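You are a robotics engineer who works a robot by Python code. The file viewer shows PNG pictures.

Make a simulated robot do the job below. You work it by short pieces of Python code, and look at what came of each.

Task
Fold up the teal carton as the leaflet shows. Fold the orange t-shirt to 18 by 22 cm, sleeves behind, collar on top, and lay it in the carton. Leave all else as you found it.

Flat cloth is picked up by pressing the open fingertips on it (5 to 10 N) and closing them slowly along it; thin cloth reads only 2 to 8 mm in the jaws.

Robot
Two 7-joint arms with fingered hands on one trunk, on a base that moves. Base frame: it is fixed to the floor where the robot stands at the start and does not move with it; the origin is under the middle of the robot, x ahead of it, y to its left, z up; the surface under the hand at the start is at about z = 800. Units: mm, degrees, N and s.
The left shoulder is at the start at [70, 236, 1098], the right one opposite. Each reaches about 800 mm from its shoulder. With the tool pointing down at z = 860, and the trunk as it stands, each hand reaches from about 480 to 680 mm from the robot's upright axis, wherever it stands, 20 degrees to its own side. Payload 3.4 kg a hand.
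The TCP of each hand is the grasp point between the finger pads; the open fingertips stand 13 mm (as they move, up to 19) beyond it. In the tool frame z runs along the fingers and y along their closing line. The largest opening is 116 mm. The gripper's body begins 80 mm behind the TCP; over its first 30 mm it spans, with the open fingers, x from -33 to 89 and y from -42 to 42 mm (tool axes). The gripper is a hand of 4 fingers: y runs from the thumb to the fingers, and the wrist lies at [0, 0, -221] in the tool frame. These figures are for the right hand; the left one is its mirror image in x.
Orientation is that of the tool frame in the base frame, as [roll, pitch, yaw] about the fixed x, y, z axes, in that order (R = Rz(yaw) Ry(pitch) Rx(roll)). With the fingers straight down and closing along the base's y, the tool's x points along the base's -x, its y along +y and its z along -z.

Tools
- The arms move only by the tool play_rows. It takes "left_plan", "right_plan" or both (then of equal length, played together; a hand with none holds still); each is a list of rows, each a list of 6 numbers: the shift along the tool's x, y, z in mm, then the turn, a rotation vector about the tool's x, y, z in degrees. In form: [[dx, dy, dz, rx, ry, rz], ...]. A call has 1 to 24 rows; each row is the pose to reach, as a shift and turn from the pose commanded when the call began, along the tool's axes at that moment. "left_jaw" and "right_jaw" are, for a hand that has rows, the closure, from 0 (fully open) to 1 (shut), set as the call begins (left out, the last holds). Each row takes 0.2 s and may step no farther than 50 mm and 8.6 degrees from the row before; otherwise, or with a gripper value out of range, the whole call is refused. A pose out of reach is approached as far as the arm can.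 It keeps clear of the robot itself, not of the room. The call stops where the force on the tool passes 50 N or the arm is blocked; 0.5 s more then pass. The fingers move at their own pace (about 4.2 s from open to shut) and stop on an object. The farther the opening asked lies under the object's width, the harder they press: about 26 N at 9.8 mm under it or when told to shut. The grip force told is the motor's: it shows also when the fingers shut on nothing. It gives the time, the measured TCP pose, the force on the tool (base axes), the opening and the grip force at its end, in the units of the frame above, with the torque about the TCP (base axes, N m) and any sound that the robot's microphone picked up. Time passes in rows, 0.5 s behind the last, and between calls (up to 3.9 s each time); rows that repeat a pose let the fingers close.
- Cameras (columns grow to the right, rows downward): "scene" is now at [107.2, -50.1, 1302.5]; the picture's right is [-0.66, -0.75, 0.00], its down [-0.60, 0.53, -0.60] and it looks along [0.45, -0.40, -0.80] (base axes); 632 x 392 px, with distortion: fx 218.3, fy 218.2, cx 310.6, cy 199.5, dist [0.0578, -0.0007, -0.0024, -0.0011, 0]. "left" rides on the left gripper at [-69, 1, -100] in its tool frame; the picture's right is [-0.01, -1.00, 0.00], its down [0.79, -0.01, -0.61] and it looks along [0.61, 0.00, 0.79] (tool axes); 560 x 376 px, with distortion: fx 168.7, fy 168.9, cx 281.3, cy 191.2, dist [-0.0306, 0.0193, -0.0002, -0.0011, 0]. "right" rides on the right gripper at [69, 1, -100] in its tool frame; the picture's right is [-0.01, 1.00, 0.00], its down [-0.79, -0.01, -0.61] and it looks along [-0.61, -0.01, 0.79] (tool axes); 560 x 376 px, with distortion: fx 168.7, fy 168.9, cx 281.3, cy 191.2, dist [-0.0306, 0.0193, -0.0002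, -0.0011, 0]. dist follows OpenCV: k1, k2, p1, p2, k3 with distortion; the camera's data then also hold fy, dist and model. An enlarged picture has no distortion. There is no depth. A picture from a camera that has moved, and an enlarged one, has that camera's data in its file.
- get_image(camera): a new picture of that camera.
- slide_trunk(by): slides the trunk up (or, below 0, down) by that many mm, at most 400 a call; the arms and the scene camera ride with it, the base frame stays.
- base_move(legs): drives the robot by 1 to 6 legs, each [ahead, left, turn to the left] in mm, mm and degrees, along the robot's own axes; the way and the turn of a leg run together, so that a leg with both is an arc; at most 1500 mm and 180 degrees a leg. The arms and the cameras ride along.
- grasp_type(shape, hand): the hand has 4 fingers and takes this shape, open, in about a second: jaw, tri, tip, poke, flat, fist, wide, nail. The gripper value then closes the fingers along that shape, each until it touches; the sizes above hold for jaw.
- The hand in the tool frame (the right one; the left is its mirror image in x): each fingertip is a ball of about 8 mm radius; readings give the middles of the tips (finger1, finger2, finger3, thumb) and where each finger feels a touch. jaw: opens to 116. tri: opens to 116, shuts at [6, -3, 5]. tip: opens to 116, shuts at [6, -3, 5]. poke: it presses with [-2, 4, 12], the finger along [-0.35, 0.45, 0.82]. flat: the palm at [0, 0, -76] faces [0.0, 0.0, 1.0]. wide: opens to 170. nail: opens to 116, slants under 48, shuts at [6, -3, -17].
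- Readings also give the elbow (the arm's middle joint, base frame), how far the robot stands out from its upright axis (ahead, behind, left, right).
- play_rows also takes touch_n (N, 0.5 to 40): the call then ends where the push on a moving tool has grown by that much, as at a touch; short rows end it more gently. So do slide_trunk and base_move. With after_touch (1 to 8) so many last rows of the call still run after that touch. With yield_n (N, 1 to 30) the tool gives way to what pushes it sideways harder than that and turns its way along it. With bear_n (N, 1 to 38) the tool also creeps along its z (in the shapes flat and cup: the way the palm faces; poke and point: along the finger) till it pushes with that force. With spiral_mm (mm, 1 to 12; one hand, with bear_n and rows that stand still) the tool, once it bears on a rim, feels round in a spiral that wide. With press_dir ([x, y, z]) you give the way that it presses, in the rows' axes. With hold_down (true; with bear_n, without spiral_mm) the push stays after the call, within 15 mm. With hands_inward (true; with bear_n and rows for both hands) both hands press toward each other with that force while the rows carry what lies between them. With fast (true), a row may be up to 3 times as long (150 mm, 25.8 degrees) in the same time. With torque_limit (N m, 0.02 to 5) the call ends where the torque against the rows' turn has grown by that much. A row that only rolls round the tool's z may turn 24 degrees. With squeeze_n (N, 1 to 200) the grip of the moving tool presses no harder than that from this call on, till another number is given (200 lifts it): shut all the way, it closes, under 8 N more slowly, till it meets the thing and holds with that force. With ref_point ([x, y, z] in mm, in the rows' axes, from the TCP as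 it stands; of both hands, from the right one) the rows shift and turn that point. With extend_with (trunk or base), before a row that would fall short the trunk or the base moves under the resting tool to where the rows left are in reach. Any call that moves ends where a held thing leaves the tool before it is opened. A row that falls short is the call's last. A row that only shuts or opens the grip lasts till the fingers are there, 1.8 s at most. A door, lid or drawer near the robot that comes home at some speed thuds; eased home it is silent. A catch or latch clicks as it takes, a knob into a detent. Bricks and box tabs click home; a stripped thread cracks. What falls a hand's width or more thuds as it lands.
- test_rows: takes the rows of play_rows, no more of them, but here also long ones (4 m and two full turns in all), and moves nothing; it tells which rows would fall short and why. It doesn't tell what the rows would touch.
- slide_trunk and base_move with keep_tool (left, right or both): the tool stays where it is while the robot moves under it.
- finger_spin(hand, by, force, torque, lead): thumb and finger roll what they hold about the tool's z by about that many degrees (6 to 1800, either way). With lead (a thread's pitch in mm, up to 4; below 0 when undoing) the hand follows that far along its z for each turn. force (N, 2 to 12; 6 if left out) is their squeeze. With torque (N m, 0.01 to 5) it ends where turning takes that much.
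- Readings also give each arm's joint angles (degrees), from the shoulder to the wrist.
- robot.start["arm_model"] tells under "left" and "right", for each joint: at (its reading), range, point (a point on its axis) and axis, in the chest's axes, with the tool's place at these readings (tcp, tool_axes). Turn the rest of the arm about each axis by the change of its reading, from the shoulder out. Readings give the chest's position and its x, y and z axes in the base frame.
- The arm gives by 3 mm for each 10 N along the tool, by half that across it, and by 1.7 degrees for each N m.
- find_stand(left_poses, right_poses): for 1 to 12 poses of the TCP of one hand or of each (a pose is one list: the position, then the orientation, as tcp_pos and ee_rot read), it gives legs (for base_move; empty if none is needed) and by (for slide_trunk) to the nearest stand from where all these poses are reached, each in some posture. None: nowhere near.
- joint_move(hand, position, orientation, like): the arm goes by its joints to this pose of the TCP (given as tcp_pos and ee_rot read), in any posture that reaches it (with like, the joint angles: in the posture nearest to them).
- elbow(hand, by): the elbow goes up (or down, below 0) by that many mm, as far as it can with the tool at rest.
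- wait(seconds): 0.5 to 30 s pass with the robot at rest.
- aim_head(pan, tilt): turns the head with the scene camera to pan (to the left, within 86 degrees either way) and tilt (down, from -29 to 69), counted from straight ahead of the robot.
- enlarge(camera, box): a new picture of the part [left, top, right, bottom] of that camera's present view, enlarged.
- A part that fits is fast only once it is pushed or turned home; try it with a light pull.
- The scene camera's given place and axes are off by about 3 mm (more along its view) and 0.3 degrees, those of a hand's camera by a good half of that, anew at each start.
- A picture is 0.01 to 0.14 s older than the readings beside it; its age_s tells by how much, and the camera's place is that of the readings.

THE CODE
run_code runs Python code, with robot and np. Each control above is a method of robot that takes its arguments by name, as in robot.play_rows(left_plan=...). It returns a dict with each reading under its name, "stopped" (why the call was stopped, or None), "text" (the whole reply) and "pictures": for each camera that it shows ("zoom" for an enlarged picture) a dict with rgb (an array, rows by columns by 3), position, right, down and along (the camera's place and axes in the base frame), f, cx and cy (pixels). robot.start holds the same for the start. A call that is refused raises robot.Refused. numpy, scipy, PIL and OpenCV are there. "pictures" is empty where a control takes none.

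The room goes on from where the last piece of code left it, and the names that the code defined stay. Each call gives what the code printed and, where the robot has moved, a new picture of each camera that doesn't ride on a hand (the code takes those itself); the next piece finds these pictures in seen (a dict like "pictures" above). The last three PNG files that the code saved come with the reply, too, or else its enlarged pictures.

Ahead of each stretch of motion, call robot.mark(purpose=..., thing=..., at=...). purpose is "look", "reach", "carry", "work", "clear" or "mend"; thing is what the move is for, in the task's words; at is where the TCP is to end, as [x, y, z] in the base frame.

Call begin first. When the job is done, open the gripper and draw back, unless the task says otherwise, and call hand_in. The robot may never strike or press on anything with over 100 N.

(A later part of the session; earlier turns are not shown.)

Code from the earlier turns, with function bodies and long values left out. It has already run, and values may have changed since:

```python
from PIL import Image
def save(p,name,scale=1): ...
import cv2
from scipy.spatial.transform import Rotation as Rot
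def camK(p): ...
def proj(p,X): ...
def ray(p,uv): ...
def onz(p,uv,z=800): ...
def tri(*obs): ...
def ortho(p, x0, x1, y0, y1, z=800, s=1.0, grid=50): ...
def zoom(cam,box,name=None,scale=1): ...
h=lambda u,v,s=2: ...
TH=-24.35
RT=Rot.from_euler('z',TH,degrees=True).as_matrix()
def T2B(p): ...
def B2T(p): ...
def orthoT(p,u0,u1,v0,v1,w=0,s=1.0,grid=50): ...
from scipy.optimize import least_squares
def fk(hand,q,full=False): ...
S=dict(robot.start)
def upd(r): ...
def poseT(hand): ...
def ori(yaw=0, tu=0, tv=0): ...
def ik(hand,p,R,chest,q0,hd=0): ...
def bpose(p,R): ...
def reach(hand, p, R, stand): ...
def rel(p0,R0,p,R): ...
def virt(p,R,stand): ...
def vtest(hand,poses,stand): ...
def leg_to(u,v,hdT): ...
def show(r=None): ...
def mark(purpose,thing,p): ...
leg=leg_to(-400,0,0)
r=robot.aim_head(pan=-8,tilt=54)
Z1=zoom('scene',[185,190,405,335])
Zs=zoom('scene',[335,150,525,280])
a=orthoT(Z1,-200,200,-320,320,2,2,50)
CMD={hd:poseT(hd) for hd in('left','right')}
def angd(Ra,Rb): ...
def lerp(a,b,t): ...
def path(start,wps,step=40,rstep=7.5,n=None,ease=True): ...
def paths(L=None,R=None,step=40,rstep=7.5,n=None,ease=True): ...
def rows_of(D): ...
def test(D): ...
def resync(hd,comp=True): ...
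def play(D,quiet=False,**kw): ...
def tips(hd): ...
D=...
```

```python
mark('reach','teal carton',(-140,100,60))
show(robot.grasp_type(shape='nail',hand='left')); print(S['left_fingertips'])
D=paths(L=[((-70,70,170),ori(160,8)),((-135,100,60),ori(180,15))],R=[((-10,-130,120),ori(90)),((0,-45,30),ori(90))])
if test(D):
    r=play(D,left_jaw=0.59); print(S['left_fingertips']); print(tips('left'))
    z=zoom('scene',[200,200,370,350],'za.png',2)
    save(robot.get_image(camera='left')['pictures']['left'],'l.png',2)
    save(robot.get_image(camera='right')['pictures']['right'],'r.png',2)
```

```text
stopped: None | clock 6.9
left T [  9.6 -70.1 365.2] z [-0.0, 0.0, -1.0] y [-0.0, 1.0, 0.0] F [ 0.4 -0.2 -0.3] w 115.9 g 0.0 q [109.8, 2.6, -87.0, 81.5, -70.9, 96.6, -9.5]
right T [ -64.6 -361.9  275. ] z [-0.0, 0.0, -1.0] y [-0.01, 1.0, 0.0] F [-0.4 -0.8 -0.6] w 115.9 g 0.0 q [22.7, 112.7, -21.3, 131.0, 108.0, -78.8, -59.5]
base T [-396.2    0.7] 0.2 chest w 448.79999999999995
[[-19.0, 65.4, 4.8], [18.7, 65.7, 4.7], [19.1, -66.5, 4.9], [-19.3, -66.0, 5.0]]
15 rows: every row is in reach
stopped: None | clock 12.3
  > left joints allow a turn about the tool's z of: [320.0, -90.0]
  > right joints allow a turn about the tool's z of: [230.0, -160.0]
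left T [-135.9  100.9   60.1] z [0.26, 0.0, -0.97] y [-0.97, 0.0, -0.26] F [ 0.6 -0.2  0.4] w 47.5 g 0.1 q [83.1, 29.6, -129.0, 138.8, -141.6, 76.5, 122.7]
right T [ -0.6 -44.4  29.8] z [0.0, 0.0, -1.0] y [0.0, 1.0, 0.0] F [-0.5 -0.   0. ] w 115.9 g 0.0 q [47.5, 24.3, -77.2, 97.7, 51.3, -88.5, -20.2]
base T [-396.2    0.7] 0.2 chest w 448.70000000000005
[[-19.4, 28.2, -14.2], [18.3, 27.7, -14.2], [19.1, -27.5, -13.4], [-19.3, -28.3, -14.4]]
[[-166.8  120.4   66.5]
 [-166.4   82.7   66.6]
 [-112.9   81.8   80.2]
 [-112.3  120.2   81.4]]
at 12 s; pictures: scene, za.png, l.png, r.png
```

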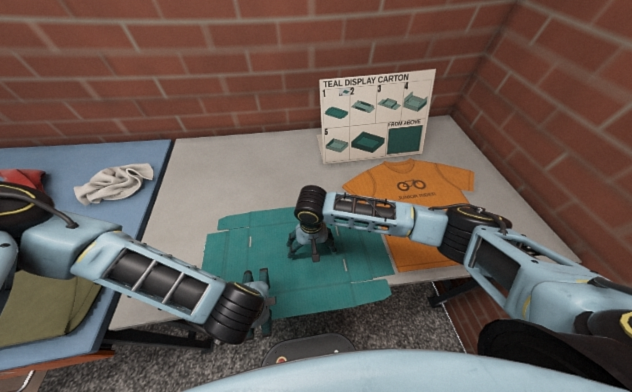

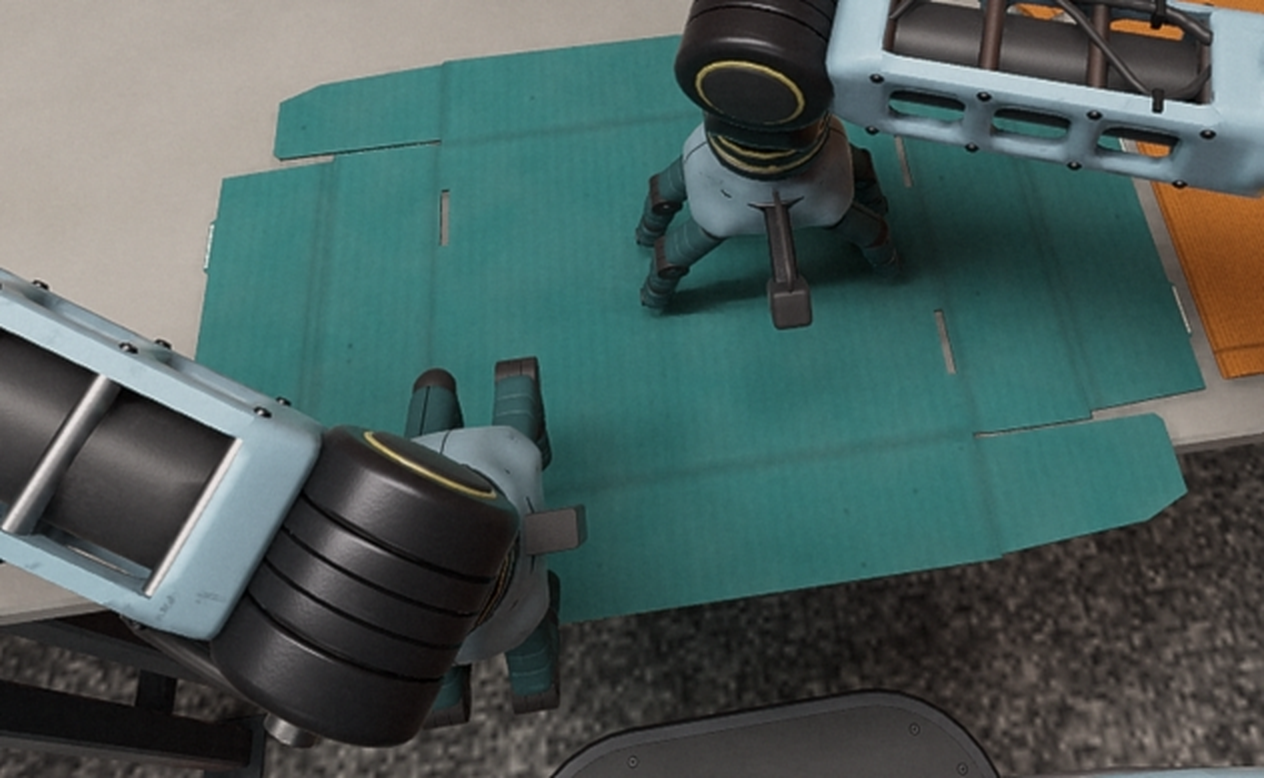

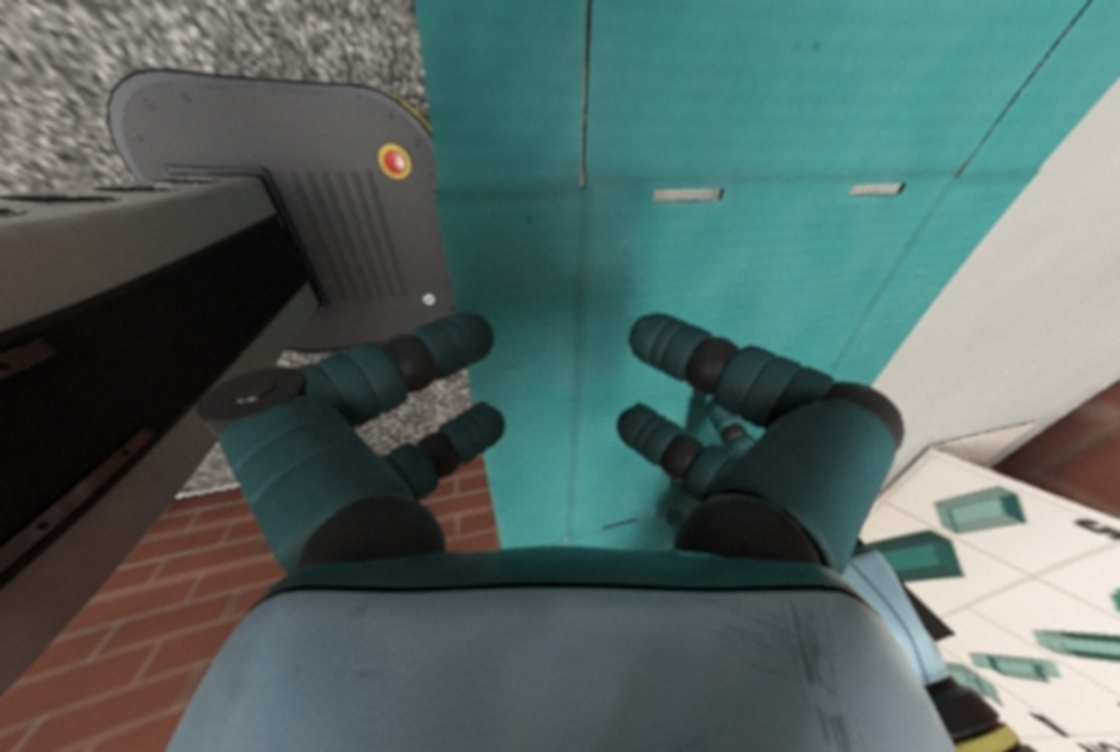

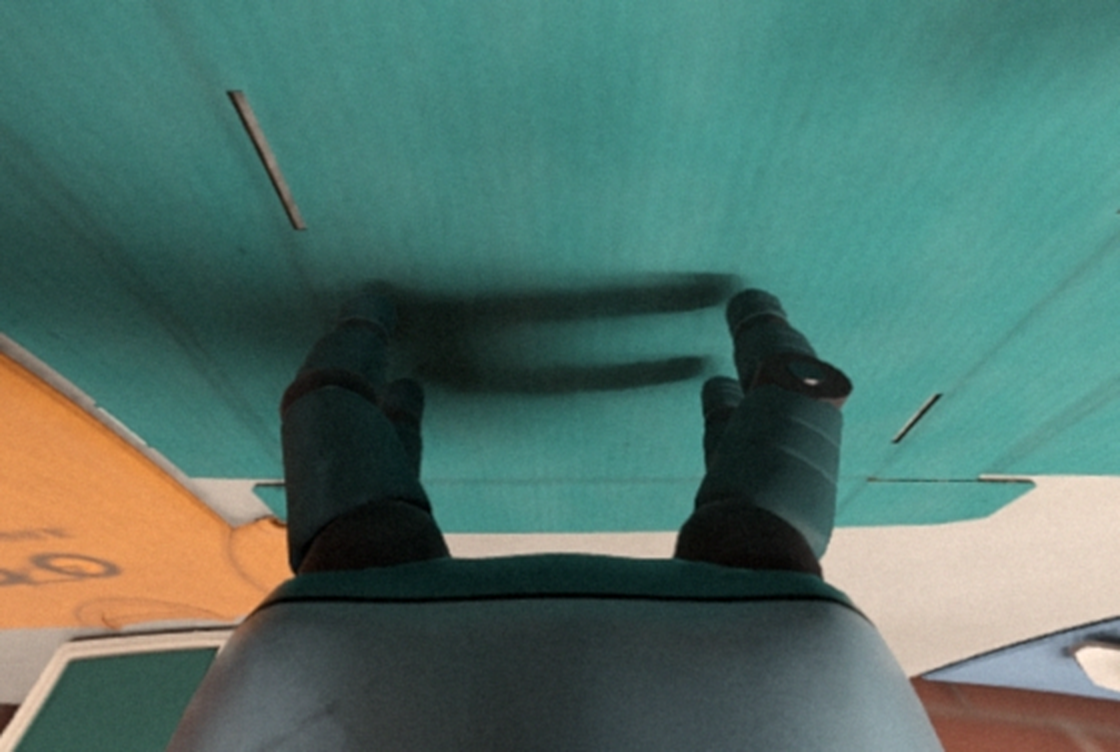

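```python
Zl=zoom('left',[90,135,270,255],'za.png',2)
pl=robot.get_image(camera='left')['pictures']['left']
def toolplane(p,hd,uvs,x):
    C,v=ray(p,uvs); P0=np.array(S[hd+'_tcp_pos']); R=Rot.from_euler('xyz',S[hd+'_ee_rot'],degrees=True).as_matrix()
    c=R.T@(C-P0); v=v@R; return c+v*((x-c[0])/v[:,0])[:,None]
print(toolplane(pl,'left',[h(407,360),h(467,340),h(708,363),h(655,340),h(372,545)],-19))
print(toolplane(pl,'left',[h(250,392)],-30))
pr=robot.get_image(camera='right')['pictures']['right']
print(toolplane(pr,'right',[h(805,377)],30), toolplane(pr,'right',[h(755,315),h(762,335)],19))
# side view of finger plane
def planeview(p,hd,x,s=6):
    P0=np.array(S[hd+'_tcp_pos']); R=Rot.from_euler('xyz',S[hd+'_ee_rot'],degrees=True).as_matrix()
    zs=np.arange(-90,25,1/s); ys=np.arange(-85,85,1/s); Z,Y=np.meshgrid(zs,ys,indexing='ij')
    X=np.stack([np.full_like(Z,x),Y,Z],-1)@R.T+P0; uv=proj(p,X).astype(np.float32)
    im=cv2.remap(p['rgb'],uv[...,0],uv[...,1],cv2.INTER_CUBIC)
    for z in range(-80,25,20): cv2.line(im,(0,(z+90)*s),(im.shape[1],(z+90)*s),(255,255,0),1); cv2.putText(im,str(z),(2,(z+90)*s-2),0,0.4,(255,255,255),1)
    for y in range(-80,85,20): cv2.line(im,((y+85)*s,0),((y+85)*s,im.shape[0]),(255,255,0),1); cv2.putText(im,str(y),((y+85)*s+2,12),0,0.4,(255,255,255),1)
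    return im
Image.fromarray(planeview(pl,'left',-19)).save('o.png')
Image.fromarray(planeview(pr,'right',19)).save('o2.png')
```

```text
[[-19.   41.4 -25.8]
 [-19.   27.8 -15.1]
 [-19.  -39.  -26. ]
 [-19.  -27.3 -14.1]
 [-19.   28.4 -75.6]]
[[-30.   56.9 -53.2]]
[[ 30.   47.8 -50.1]] [[ 19.   64.2  -1.4]
 [ 19.   60.3 -14.5]]
at 12 s; pictures: za.png, o.png, o2.png
```

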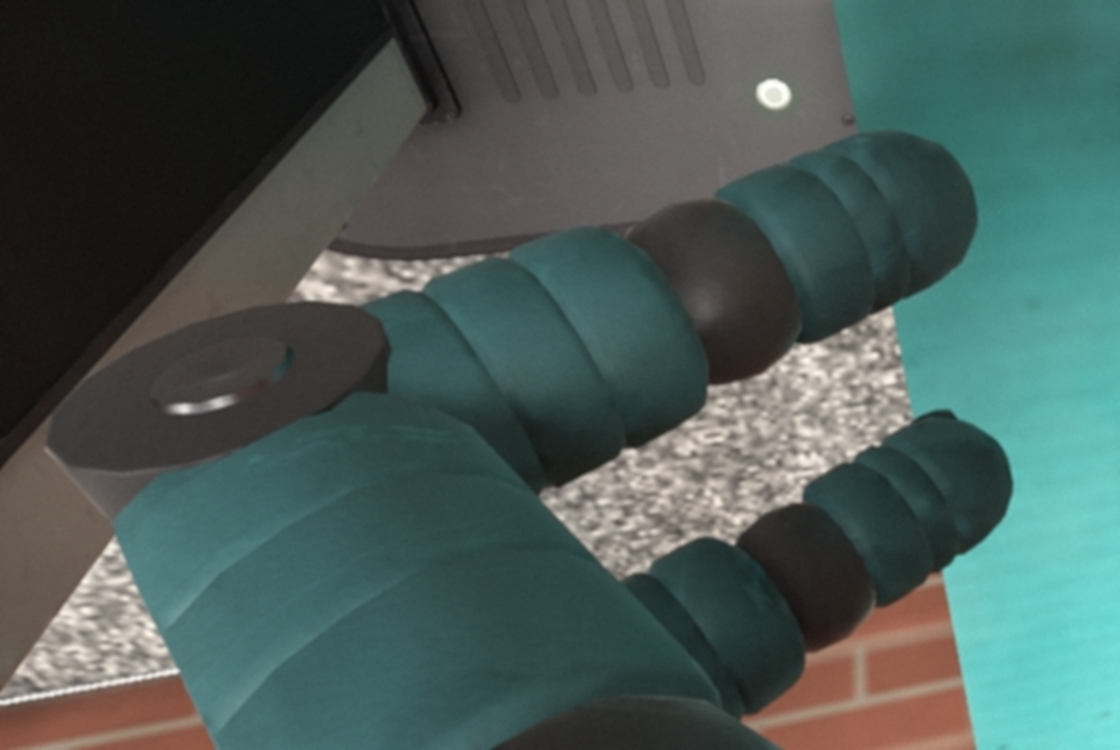

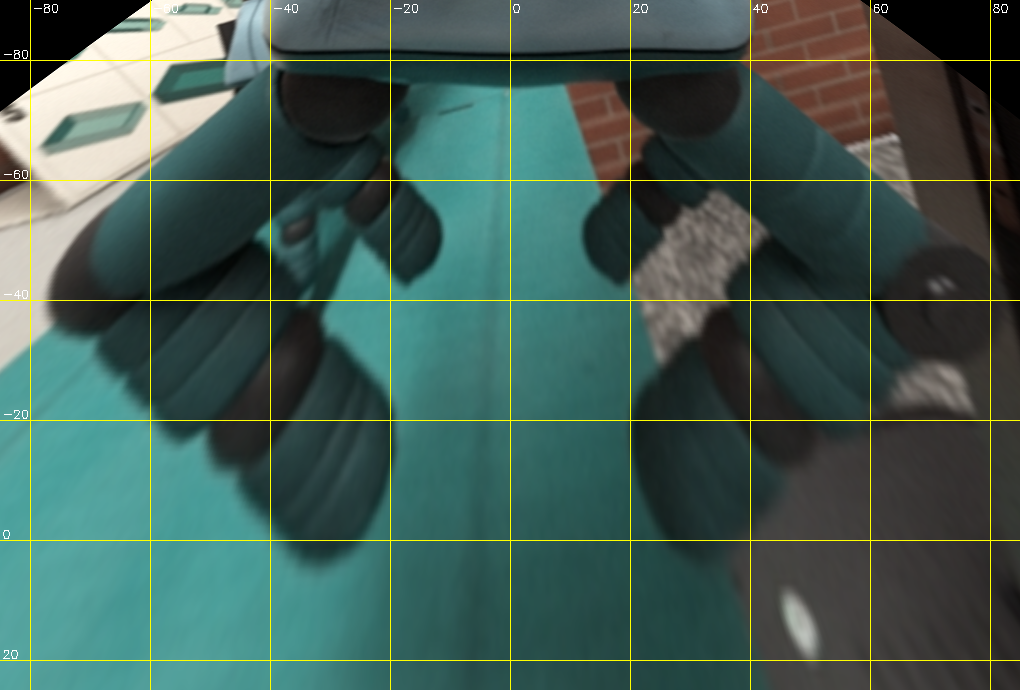

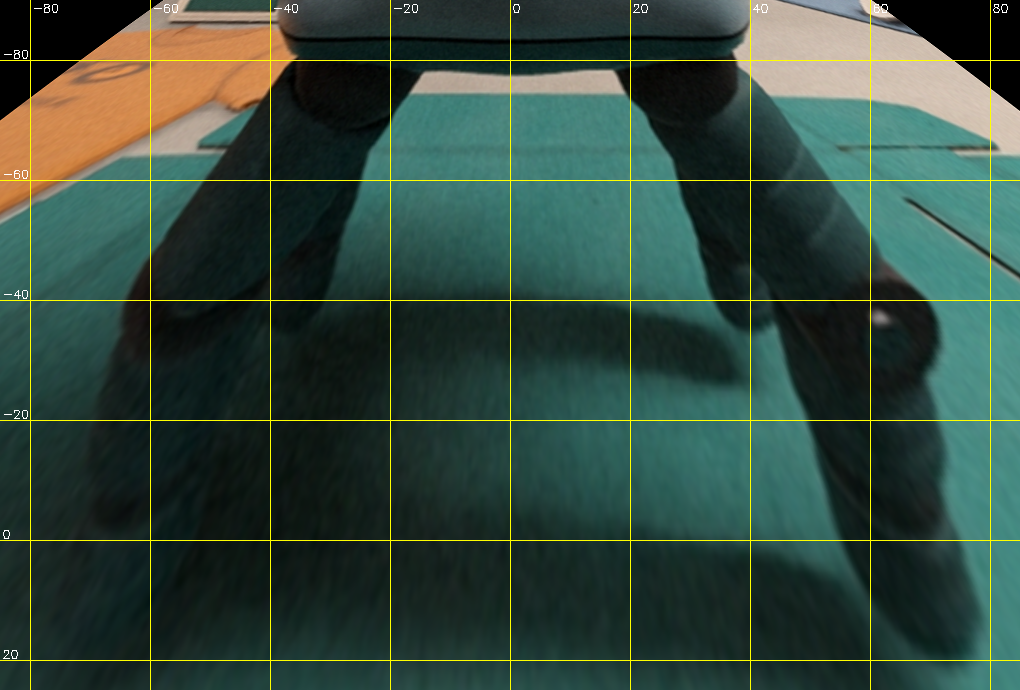

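```python
def at(tp,wp,R): return (np.array(wp,float)-R@np.array(tp,float),R)
NP=(0,28,-14); NM=(0,-28,-14)   # nail-shape tip centres, +y and -y side
mark('work','teal carton',(0,-45,13))
D={'right':[((np.array([0,-45,w],float)),ori(90)) for w in (22,17,16,16,16,16)]}
r=play(D,bear_n=12,hold_down=True)
def arc_near(phi,rho=50,off=10,u0=-110,v=100): 
    a=np.radians(phi); return (u0-rho*np.cos(a)-off*np.sin(a),v,2+rho*np.sin(a)-off*np.cos(a))
W=[at(NP,(-188,100,25),ori(180,27)),at(NP,(-187,100,-9),ori(180,30)),at(NP,(-163,100,-9),ori(180,30))]
D=paths(L=W,step=20); test(D)
W2=[at(NP,arc_near(f),ori(180,30-30*f/125)) for f in range(10,126,5)]
test(paths(L=W+W2,step=20))
```

```text
stopped: None | clock 13.7
  > right joints allow a turn about the tool's z of: [230.0, -160.0]
left T [-136.7  100.9   60. ] z [0.26, 0.0, -0.97] y [-0.97, 0.0, -0.26] F [ 0.2 -0.   0.3] w 47.5 g 0.2 q [83.0, 29.5, -129.0, 138.7, -141.7, 76.5, 122.6]
right T [ -0.9 -44.5  13.7] z [0.0, 0.0, -1.0] y [0.0, 1.0, 0.0] F [ 0.1 -0.9 12.9] w 115.9 g 0.0 q [46.3, 23.7, -77.9, 95.4, 49.9, -86.3, -21.0]
base T [-396.2    0.7] 0.2 chest w 448.5999999999999
6 rows: every row is in reach
12 rows: every row is in reach
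at 14 s; pictures: scene
```

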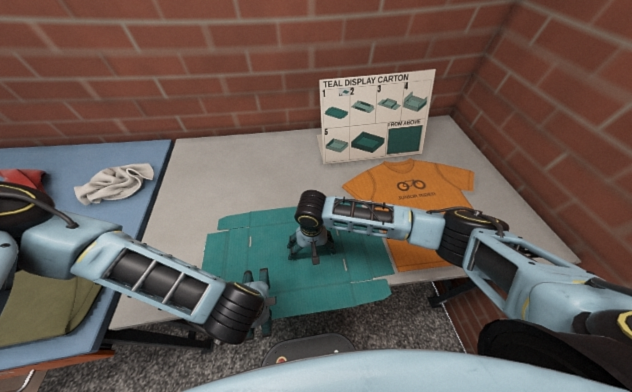

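```python
mark('work','teal carton',(-55,100,35))
rows=path(CMD['left'],W[:2],step=16,rstep=6)+[at(NP,(-178,100,-10),ori(180,30)),at(NP,(-166,100,-9),ori(180,30))]
rows+=[at(NP,arc_near(f),ori(180,30-25*f/120)) for f in range(8,121,8)]
print(len(rows))
r=play({'left':rows})
save(robot.get_image(camera='left')['pictures']['left'],'l.png',2)
z=zoom('scene',[185,190,405,335],'za.png',2)
save(robot.get_image(camera='right')['pictures']['right'],'r.png',2)
```

```text
23
stopped: None | clock 18.8
  > left joints allow a turn about the tool's z of: [280.0, -120.0]
left T [-67.4 100.4  40.3] z [0.09, -0.01, -1.0] y [-1.0, 0.0, -0.09] F [-5.3  0.5  3.3] w 46.3 g 0.1 q [89.2, 30.3, -127.6, 121.3, -118.6, 59.1, 100.4]
right T [  0.2 -44.7  13.9] z [0.01, 0.0, -1.0] y [0.01, 1.0, 0.0] F [ 3.5 -2.8 12.5] w 115.4 g 0.0 q [46.3, 23.7, -77.8, 95.2, 49.9, -86.2, -21.0]
base T [-396.2    0.7] 0.2 chest w 448.9000000000001
at 19 s; pictures: scene, l.png, za.png, r.png
```

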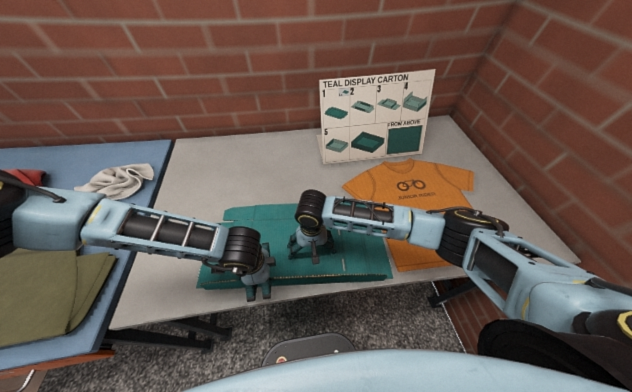

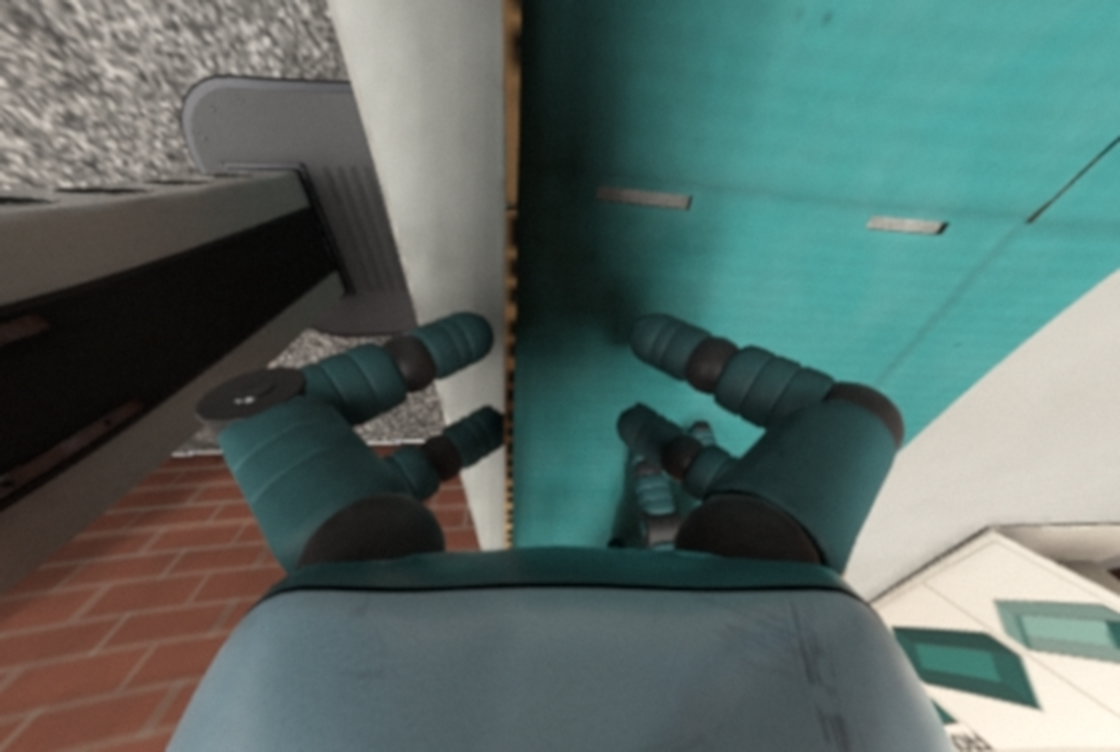

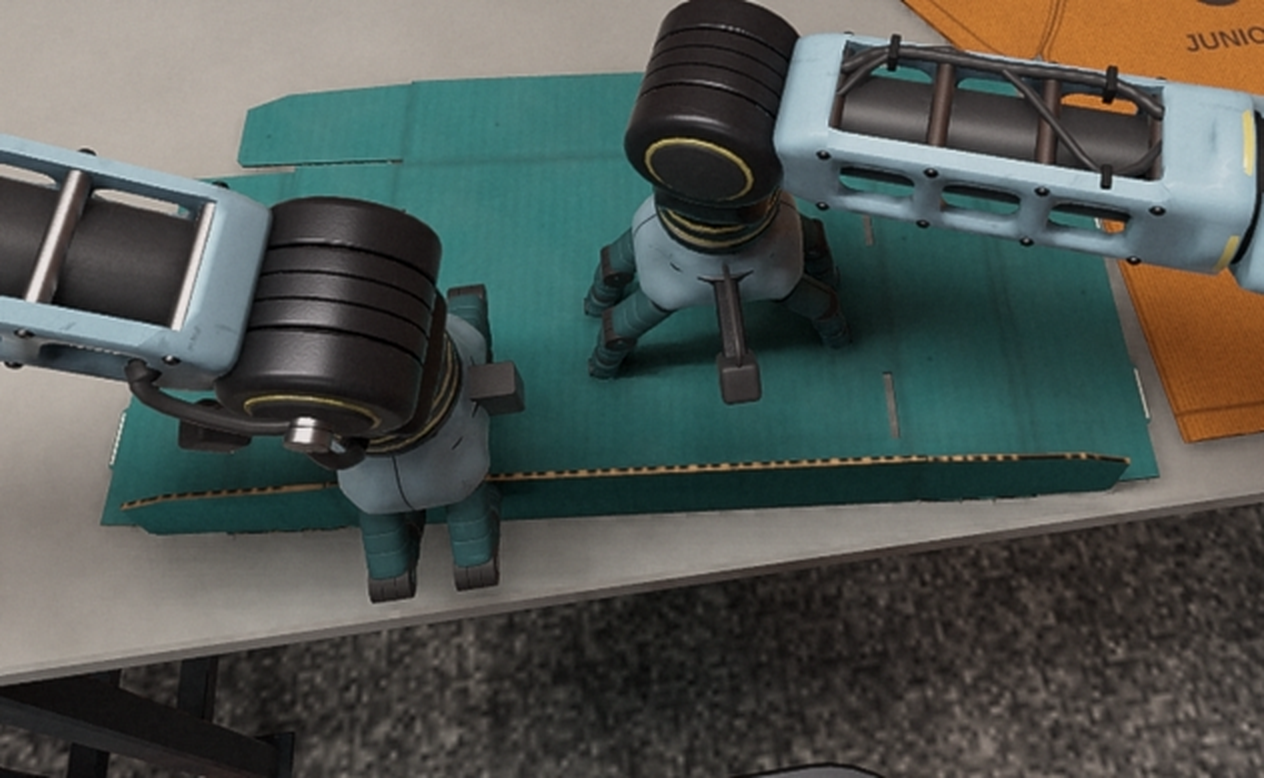

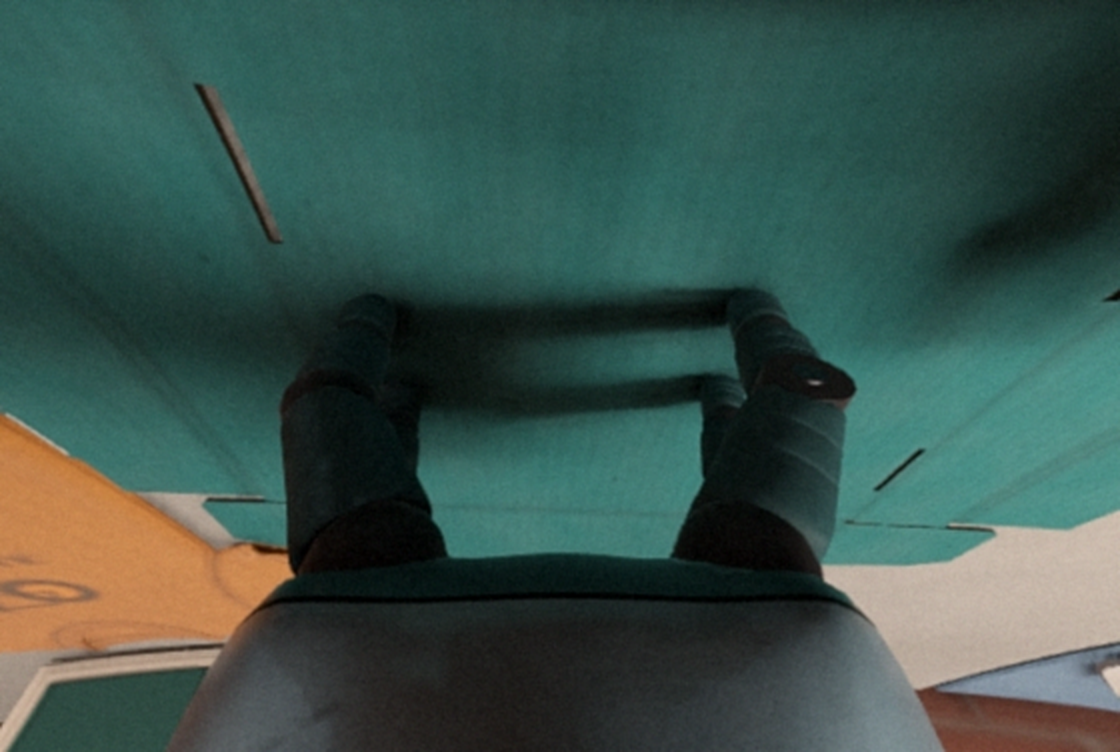

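```python
CP=dict(u=0,v=0,yaw=0,N=0,F=0,NL=0,NR=0,FL=0,FR=0,L=0,R=0,L2=0,R2=0,L3=0,R3=0)
def C2T(c,X):
    return np.asarray(X,float)@Rot.from_euler('z',c['yaw'],degrees=True).as_matrix().T+[c['u'],c['v'],0]
def wallpt(c,k,r,v):   # k N/F ; r distance from crease
    s=-1 if k=='N' else 1; a=np.radians(c[k]); return np.array([s*(110+r*np.cos(a)),v,2+r*np.sin(a)])
def earpt(c,k,r,d):    # k e.g. NL ; d distance from the ear's crease
    s=-1 if k[0]=='N' else 1; t=1 if k[1]=='L' else -1; a=np.radians(c[k[0]]); e=np.radians(c[k])
    n=np.array([-s*np.sin(a),0,np.cos(a)])
    return wallpt(c,k[0],r,t*146.5)+d*(np.cos(e)*np.array([0,t,0])+np.sin(e)*n)
def endpt(c,k,r,u):    # r along the flap from its crease
    t=1 if k=='L' else -1; p=np.array([u,t*149.5,2.]); a=0
    for L_,ang in((63.5,c[k]),(7.5,c[k+'2']),(100,c[k+'3'])):
        a+=np.radians(ang); d=min(r,L_); p=p+d*np.array([0,t*np.cos(a),np.sin(a)]); r-=d
        if r<=0: break
    return p
def model(c):
    Ls=[[(110,149.5,2),(110,-149.5,2),(-110,-149.5,2),(-110,149.5,2),(110,149.5,2)]]
    for t in(1,-1):
        for s in(1,-1): Ls.append([(s*39,t*140.5,2),(s*77,t*140.5,2),(s*77,t*145,2),(s*39,t*145,2),(s*39,t*140.5,2)])
    for k in'NF':
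        Ls.append([wallpt(c,k,0,146.5),wallpt(c,k,62,146.5),wallpt(c,k,62,-146.5),wallpt(c,k,0,-146.5)])
        for t in 'LR': Ls.append([earpt(c,k+t,r,d) for r,d in((3,0),(3,101),(6,104),(45,104),(55,79),(60.5,0))])
    for k in'LR':
        Ls.append([endpt(c,k,r,u) for r,u in((0,111),(63.5,111),(63.5,107),(71,106.5),(131,103.5),(131,-103.5),(71,-106.5),(63.5,-107),(63.5,-111),(0,-111))])
        Ls.append([endpt(c,k,63.5,107),endpt(c,k,63.5,-107)]);Ls.append([endpt(c,k,71,106),endpt(c,k,71,-106)])
    return [C2T(c,l) for l in Ls]
def overlay(p,c,name,s=2):
    im=cv2.resize(p['rgb'],None,fx=s,fy=s,interpolation=cv2.INTER_CUBIC)
    for l in model(c):
        pts=np.concatenate([np.linspace(l[i],l[i+1],12) for i in range(len(l)-1)])
        uv=(proj(p,T2B(pts))+0.5)*s-0.5
        for a,b in zip(uv[:-1],uv[1:]):
            if max(abs(a).max(),abs(b).max())<5000: cv2.line(im,tuple(np.round(a*8).astype(int)),tuple(np.round(b*8).astype(int)),(255,255,0),1,cv2.LINE_AA,3)
    Image.fromarray(im).save(name)
def fit(obs,keys,c=None):
    c=dict(CP if c is None else c)
    def f(x):
        c.update(zip(keys,x)); return np.concatenate([proj(p,T2B(C2T(c,g(c))))-np.array(uv) for p,uv,g in obs])
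    s=least_squares(f,[c[k] for k in keys]); c.update(zip(keys,[round(float(a),1) for a in s.x])); print({k:c[k] for k in keys},'res',s.fun); return c
Z=z
CP['N']=110
CP=fit([(Z,h(102,523),lambda c:endpt(c,'L',131,-103.5)),(Z,h(1158,476),lambda c:endpt(c,'R',131,-103.5)),(Z,h(414,81),lambda c:wallpt(c,'F',62,146.5)),(Z,h(892,405),lambda c:(-58,-142.7,1)),
 (Z,h(122,507),lambda c:earpt(c,'NL',45,104)),(Z,h(1129,460),lambda c:earpt(c,'NR',45,104))],['u','v','yaw','N'])
overlay(Z,CP,'o.png')
```

```text
{'u': 13.0, 'v': -2.8, 'yaw': -5.4, 'N': 92.4} res [-1.2  0.   1.2 -0.2 -0.9 -0.   0.4 -0.6 -0.6 -0.7  0.9  0.4]
at 19 s; pictures: o.png
```

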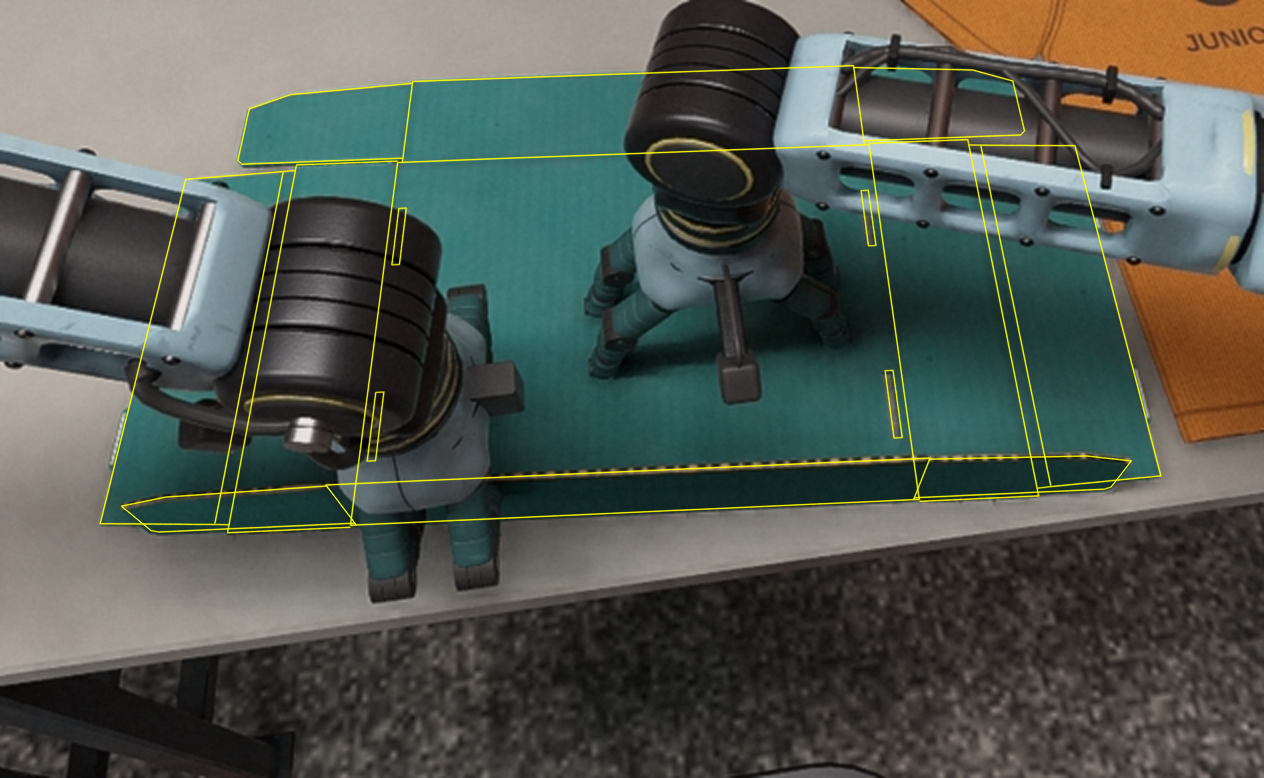

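```python
mark('clear','teal carton',(-100,100,40))
p,R=CMD['left']
r=play({'left':[(p+[-3,0,0],R),(p+[-6,0,0],R),(p+[-6,0,0],R)]})
Z=zoom('scene',[185,190,405,335]); overlay(Z,CP,'o.png')
r=play({'left':[(p+[-d,0,0],R) for d in (14,22,30)]})
Z=zoom('scene',[185,190,405,335]); overlay(Z,CP,'o2.png')
save(robot.get_image(camera='left')['pictures']['left'],'l.png',2)
```

```text
stopped: None | clock 19.8
  > left joints allow a turn about the tool's z of: [280.0, -120.0]
left T [-72.8 100.4  40. ] z [0.09, -0.01, -1.0] y [-1.0, 0.0, -0.09] F [-3.2  0.6  2.1] w 47.9 g 0.1 q [89.0, 30.4, -127.7, 122.2, -119.4, 59.5, 101.6]
right T [  0.3 -44.5  13.7] z [0.0, -0.0, -1.0] y [0.01, 1.0, 0.0] F [ 3.3 -2.5 12.2] w 115.5 g 0.0 q [46.3, 23.6, -77.9, 95.1, 49.9, -86.4, -21.0]
base T [-396.1    0.7] 0.2 chest w 448.9000000000001
stopped: None | clock 21.1
  > left joints allow a turn about the tool's z of: [290.0, -120.0]
left T [-95.3 100.3  38.8] z [0.09, -0.0, -1.0] y [-1.0, -0.0, -0.09] F [-0.5 -0.1 -2.1] w 47.5 g 0.1 q [87.6, 30.4, -128.2, 125.9, -123.2, 61.6, 106.3]
right T [  0.4 -44.7  14. ] z [0.0, 0.0, -1.0] y [0.01, 1.0, 0.0] F [ 2.1 -2.4 11. ] w 115.9 g 0.0 q [46.3, 23.7, -77.9, 95.3, 49.8, -86.3, -20.9]
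base T [-396.2    0.7] 0.2 chest w 448.79999999999995
at 21 s; pictures: scene, o.png, o2.png, l.png
```

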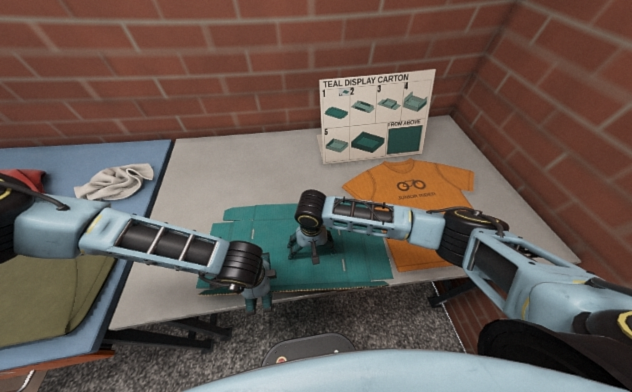

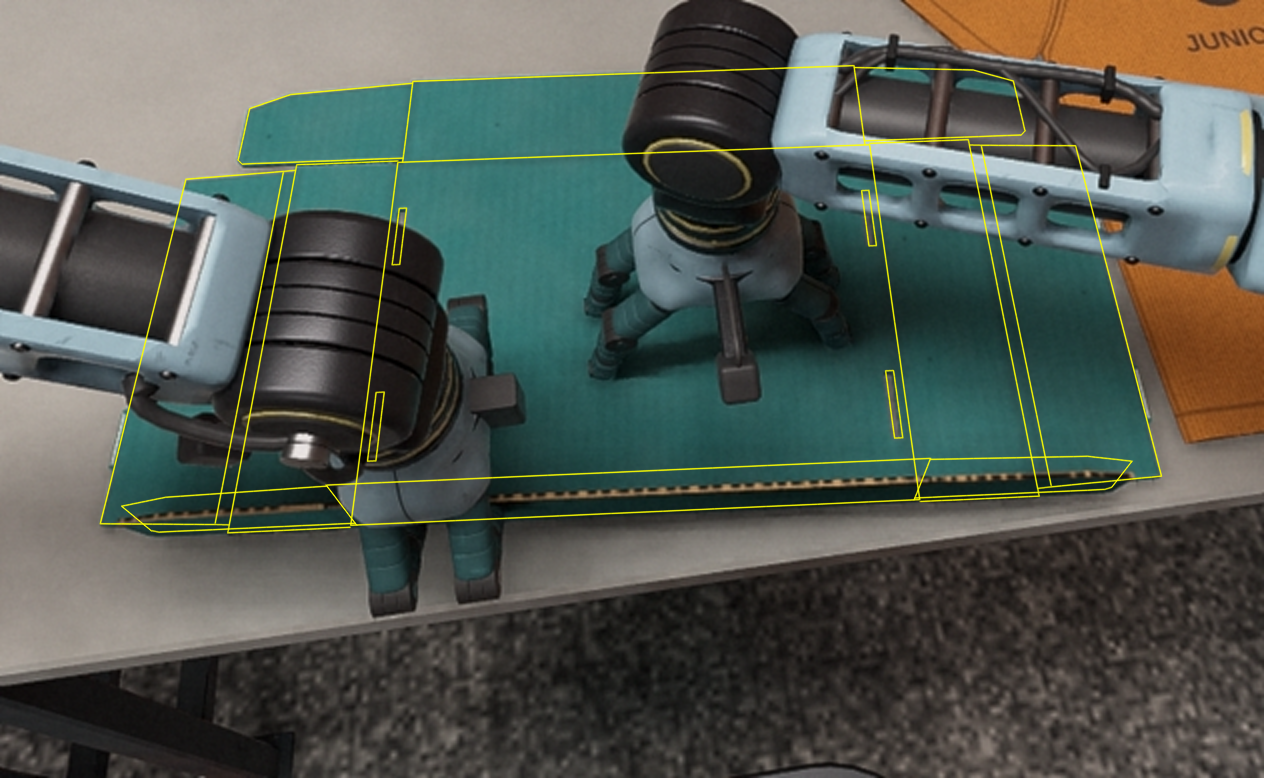

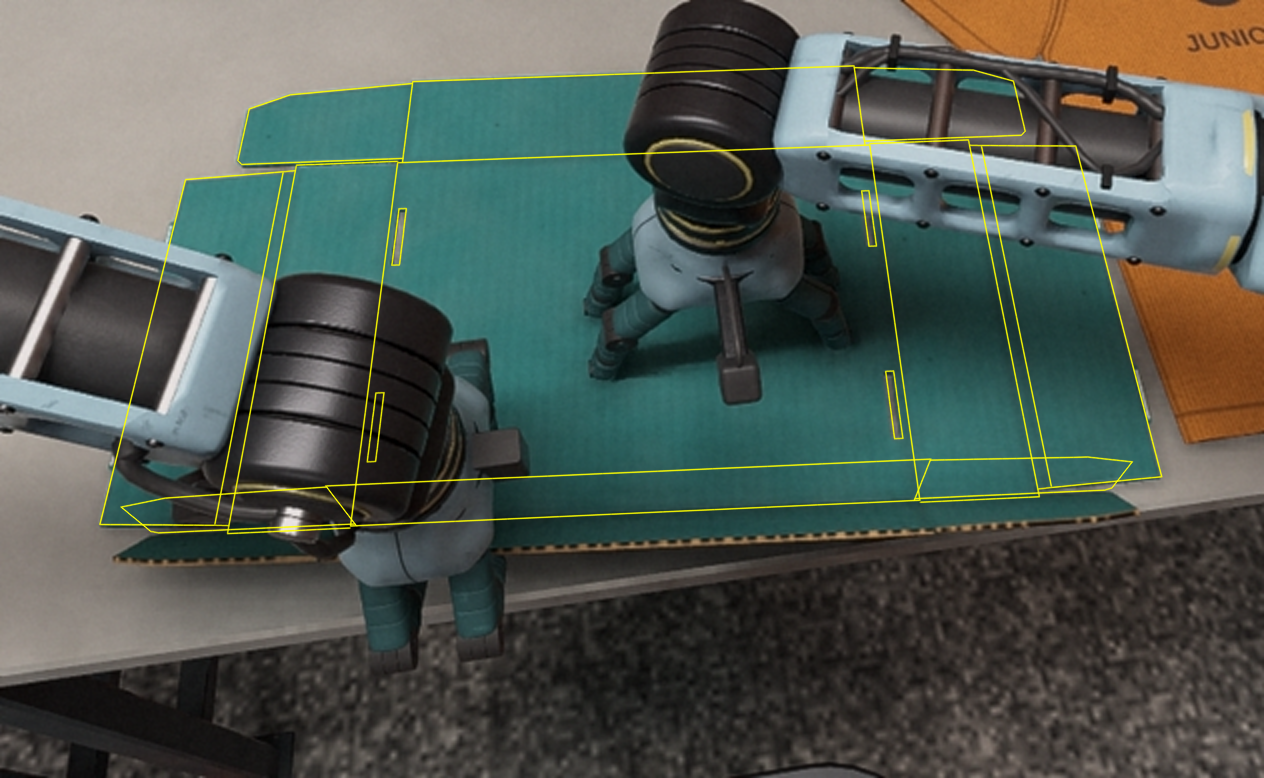

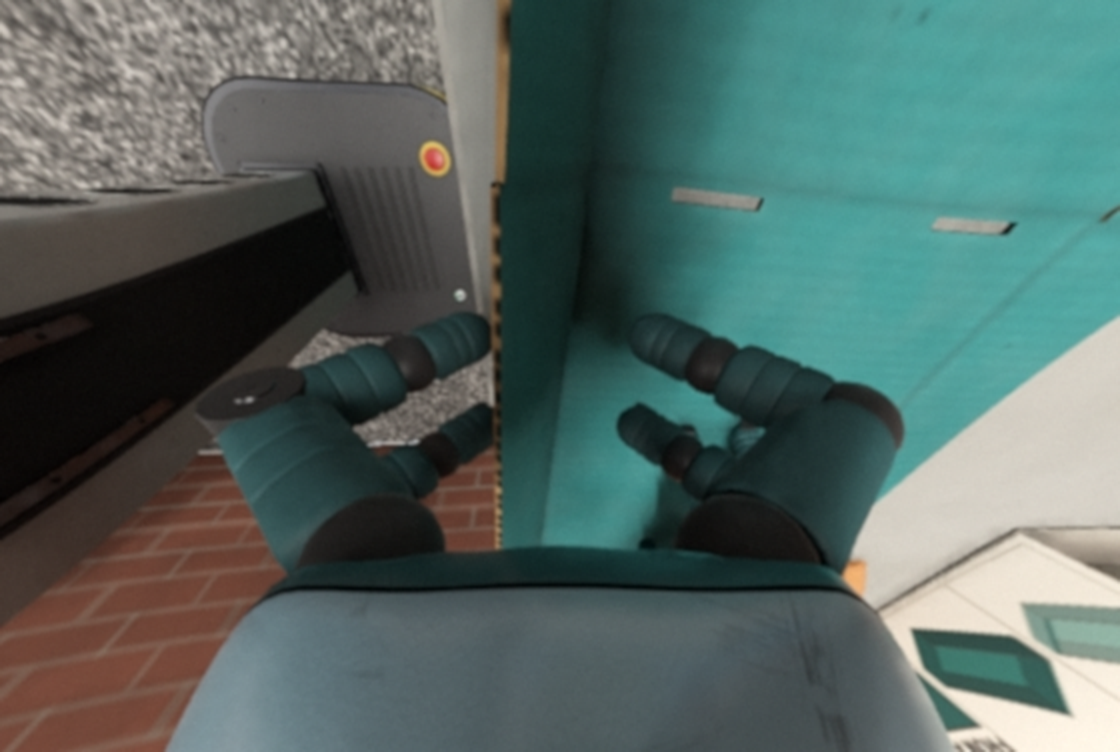

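```python
CP=fit([(Z,h(113,558),lambda c:earpt(c,'NL',45,104)),(Z,h(1137,513),lambda c:earpt(c,'NR',45,104))],['N'])
print(tips('left'),S['left_ft_torque']); print([l for l in r['text'].split('\n') if 'touch' in l or 'feel' in l])
p,R=CMD['left']
r=play({'left':[(p+[-d,0,-0.8*d],R) for d in (7,14,20)]})
Z=zoom('scene',[185,190,405,335]); overlay(Z,CP,'o.png')
save(robot.get_image(camera='left')['pictures']['left'],'l.png',2); print(r['text'])
```

```text
{'N': 62.0} res [ 0.1  0.4  1.7 -0.6]
[[-124.7  119.7   50.4]
 [-124.4   81.6   50.4]
 [ -69.1   81.3   54.7]
 [ -68.5  119.7   55.6]] [0.12, -0.03, -0.02]
['left_touch: [-, [19.3, 21.9, -16.3], -, -]', 'right_touch: [[18.5, 66.0, 10.3], [-18.6, 65.7, 10.8], [-18.5, -66.6, 10.7], [18.5, -66.2, 11.1]]']
stopped: None | clock 22.4
  > left joints allow a turn about the tool's z of: [300.0, -110.0]
left T [-115.8  100.5   23. ] z [0.09, -0.0, -1.0] y [-1.0, -0.0, -0.09] F [ 0.9  0.1 -0.5] w 47.5 g 0.1 q [85.1, 28.8, -130.6, 126.6, -128.1, 61.4, 111.0]
right T [  0.3 -44.8  13.9] z [0.0, 0.0, -1.0] y [0.01, 1.0, 0.0] F [ 1.8 -2.6 10.7] w 115.1 g 0.0 q [46.3, 23.7, -77.9, 95.2, 50.0, -86.3, -21.1]
base T [-396.2    0.7] 0.2 chest w 449.0999999999999
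clock: 22.4
left_tcp_pos: [346.5, -175.7, 823.0]
left_ee_rot: [-175.0, -0.2, -114.2]
left_contact_force: [0.9, -0.3, -0.5]
left_ft_torque: [0.05, 0.15, 0.01]
left_grip_width: 47.5
left_gripper_force: 0.1
left_shape: nail
left_fingertips: [[-19.3, 29.4, -14.1], [18.7, 28.0, -14.1], [19.1, -27.5, -13.4], [-19.3, -28.3, -14.4]]
left_joint angles: [85.1, 28.8, -130.6, 126.6, -128.1, 61.4, 111.0]
left_elbow: [483.0, 38.0, 1209.0]
right_tcp_pos: [392.4, -355.9, 813.9]
right_ee_rot: [179.9, 0.1, 155.3]
right_contact_force: [0.6, -3.1, 10.7]
right_still pressing with: 12
right_ft_torque: [0.08, -0.04, -0.06]
right_grip_width: 115.1
right_gripper_force: 0.0
right_shape: jaw
right_fingertips: [[19.3, 65.6, 5.0], [-19.0, 66.7, 3.7], [-19.4, -65.7, 4.3], [18.9, -65.7, 5.1]]
right_touch: [[18.7, 66.7, 10.8], [-19.3, 65.7, 11.3], [-19.1, -66.2, 11.0], [18.9, -66.0, 11.0]]
right_joint angles: [46.3, 23.7, -77.9, 95.2, 50.0, -86.3, -21.1]
right_elbow: [160.0, -551.0, 1072.0]
left joints allow a turn about the tool's z of: [300.0, -110.0]
trunk travel left (down, up): [-755.0, 185.0]
robot x, y, heading: [49.9, -151.0, -24.2]
stands out: [440.0, 260.0, 420.0, 390.0]
chest position: [51.2, -151.1, 1249.1]
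chest axes: [[0.9125, -0.409, -0.0008], [0.409, 0.9125, 0.0001], [0.0006, -0.0004, 1.0]]
head pan, tilt: [-8.1, 54.0]
at 22 s; pictures: scene, o.png, l.png
```

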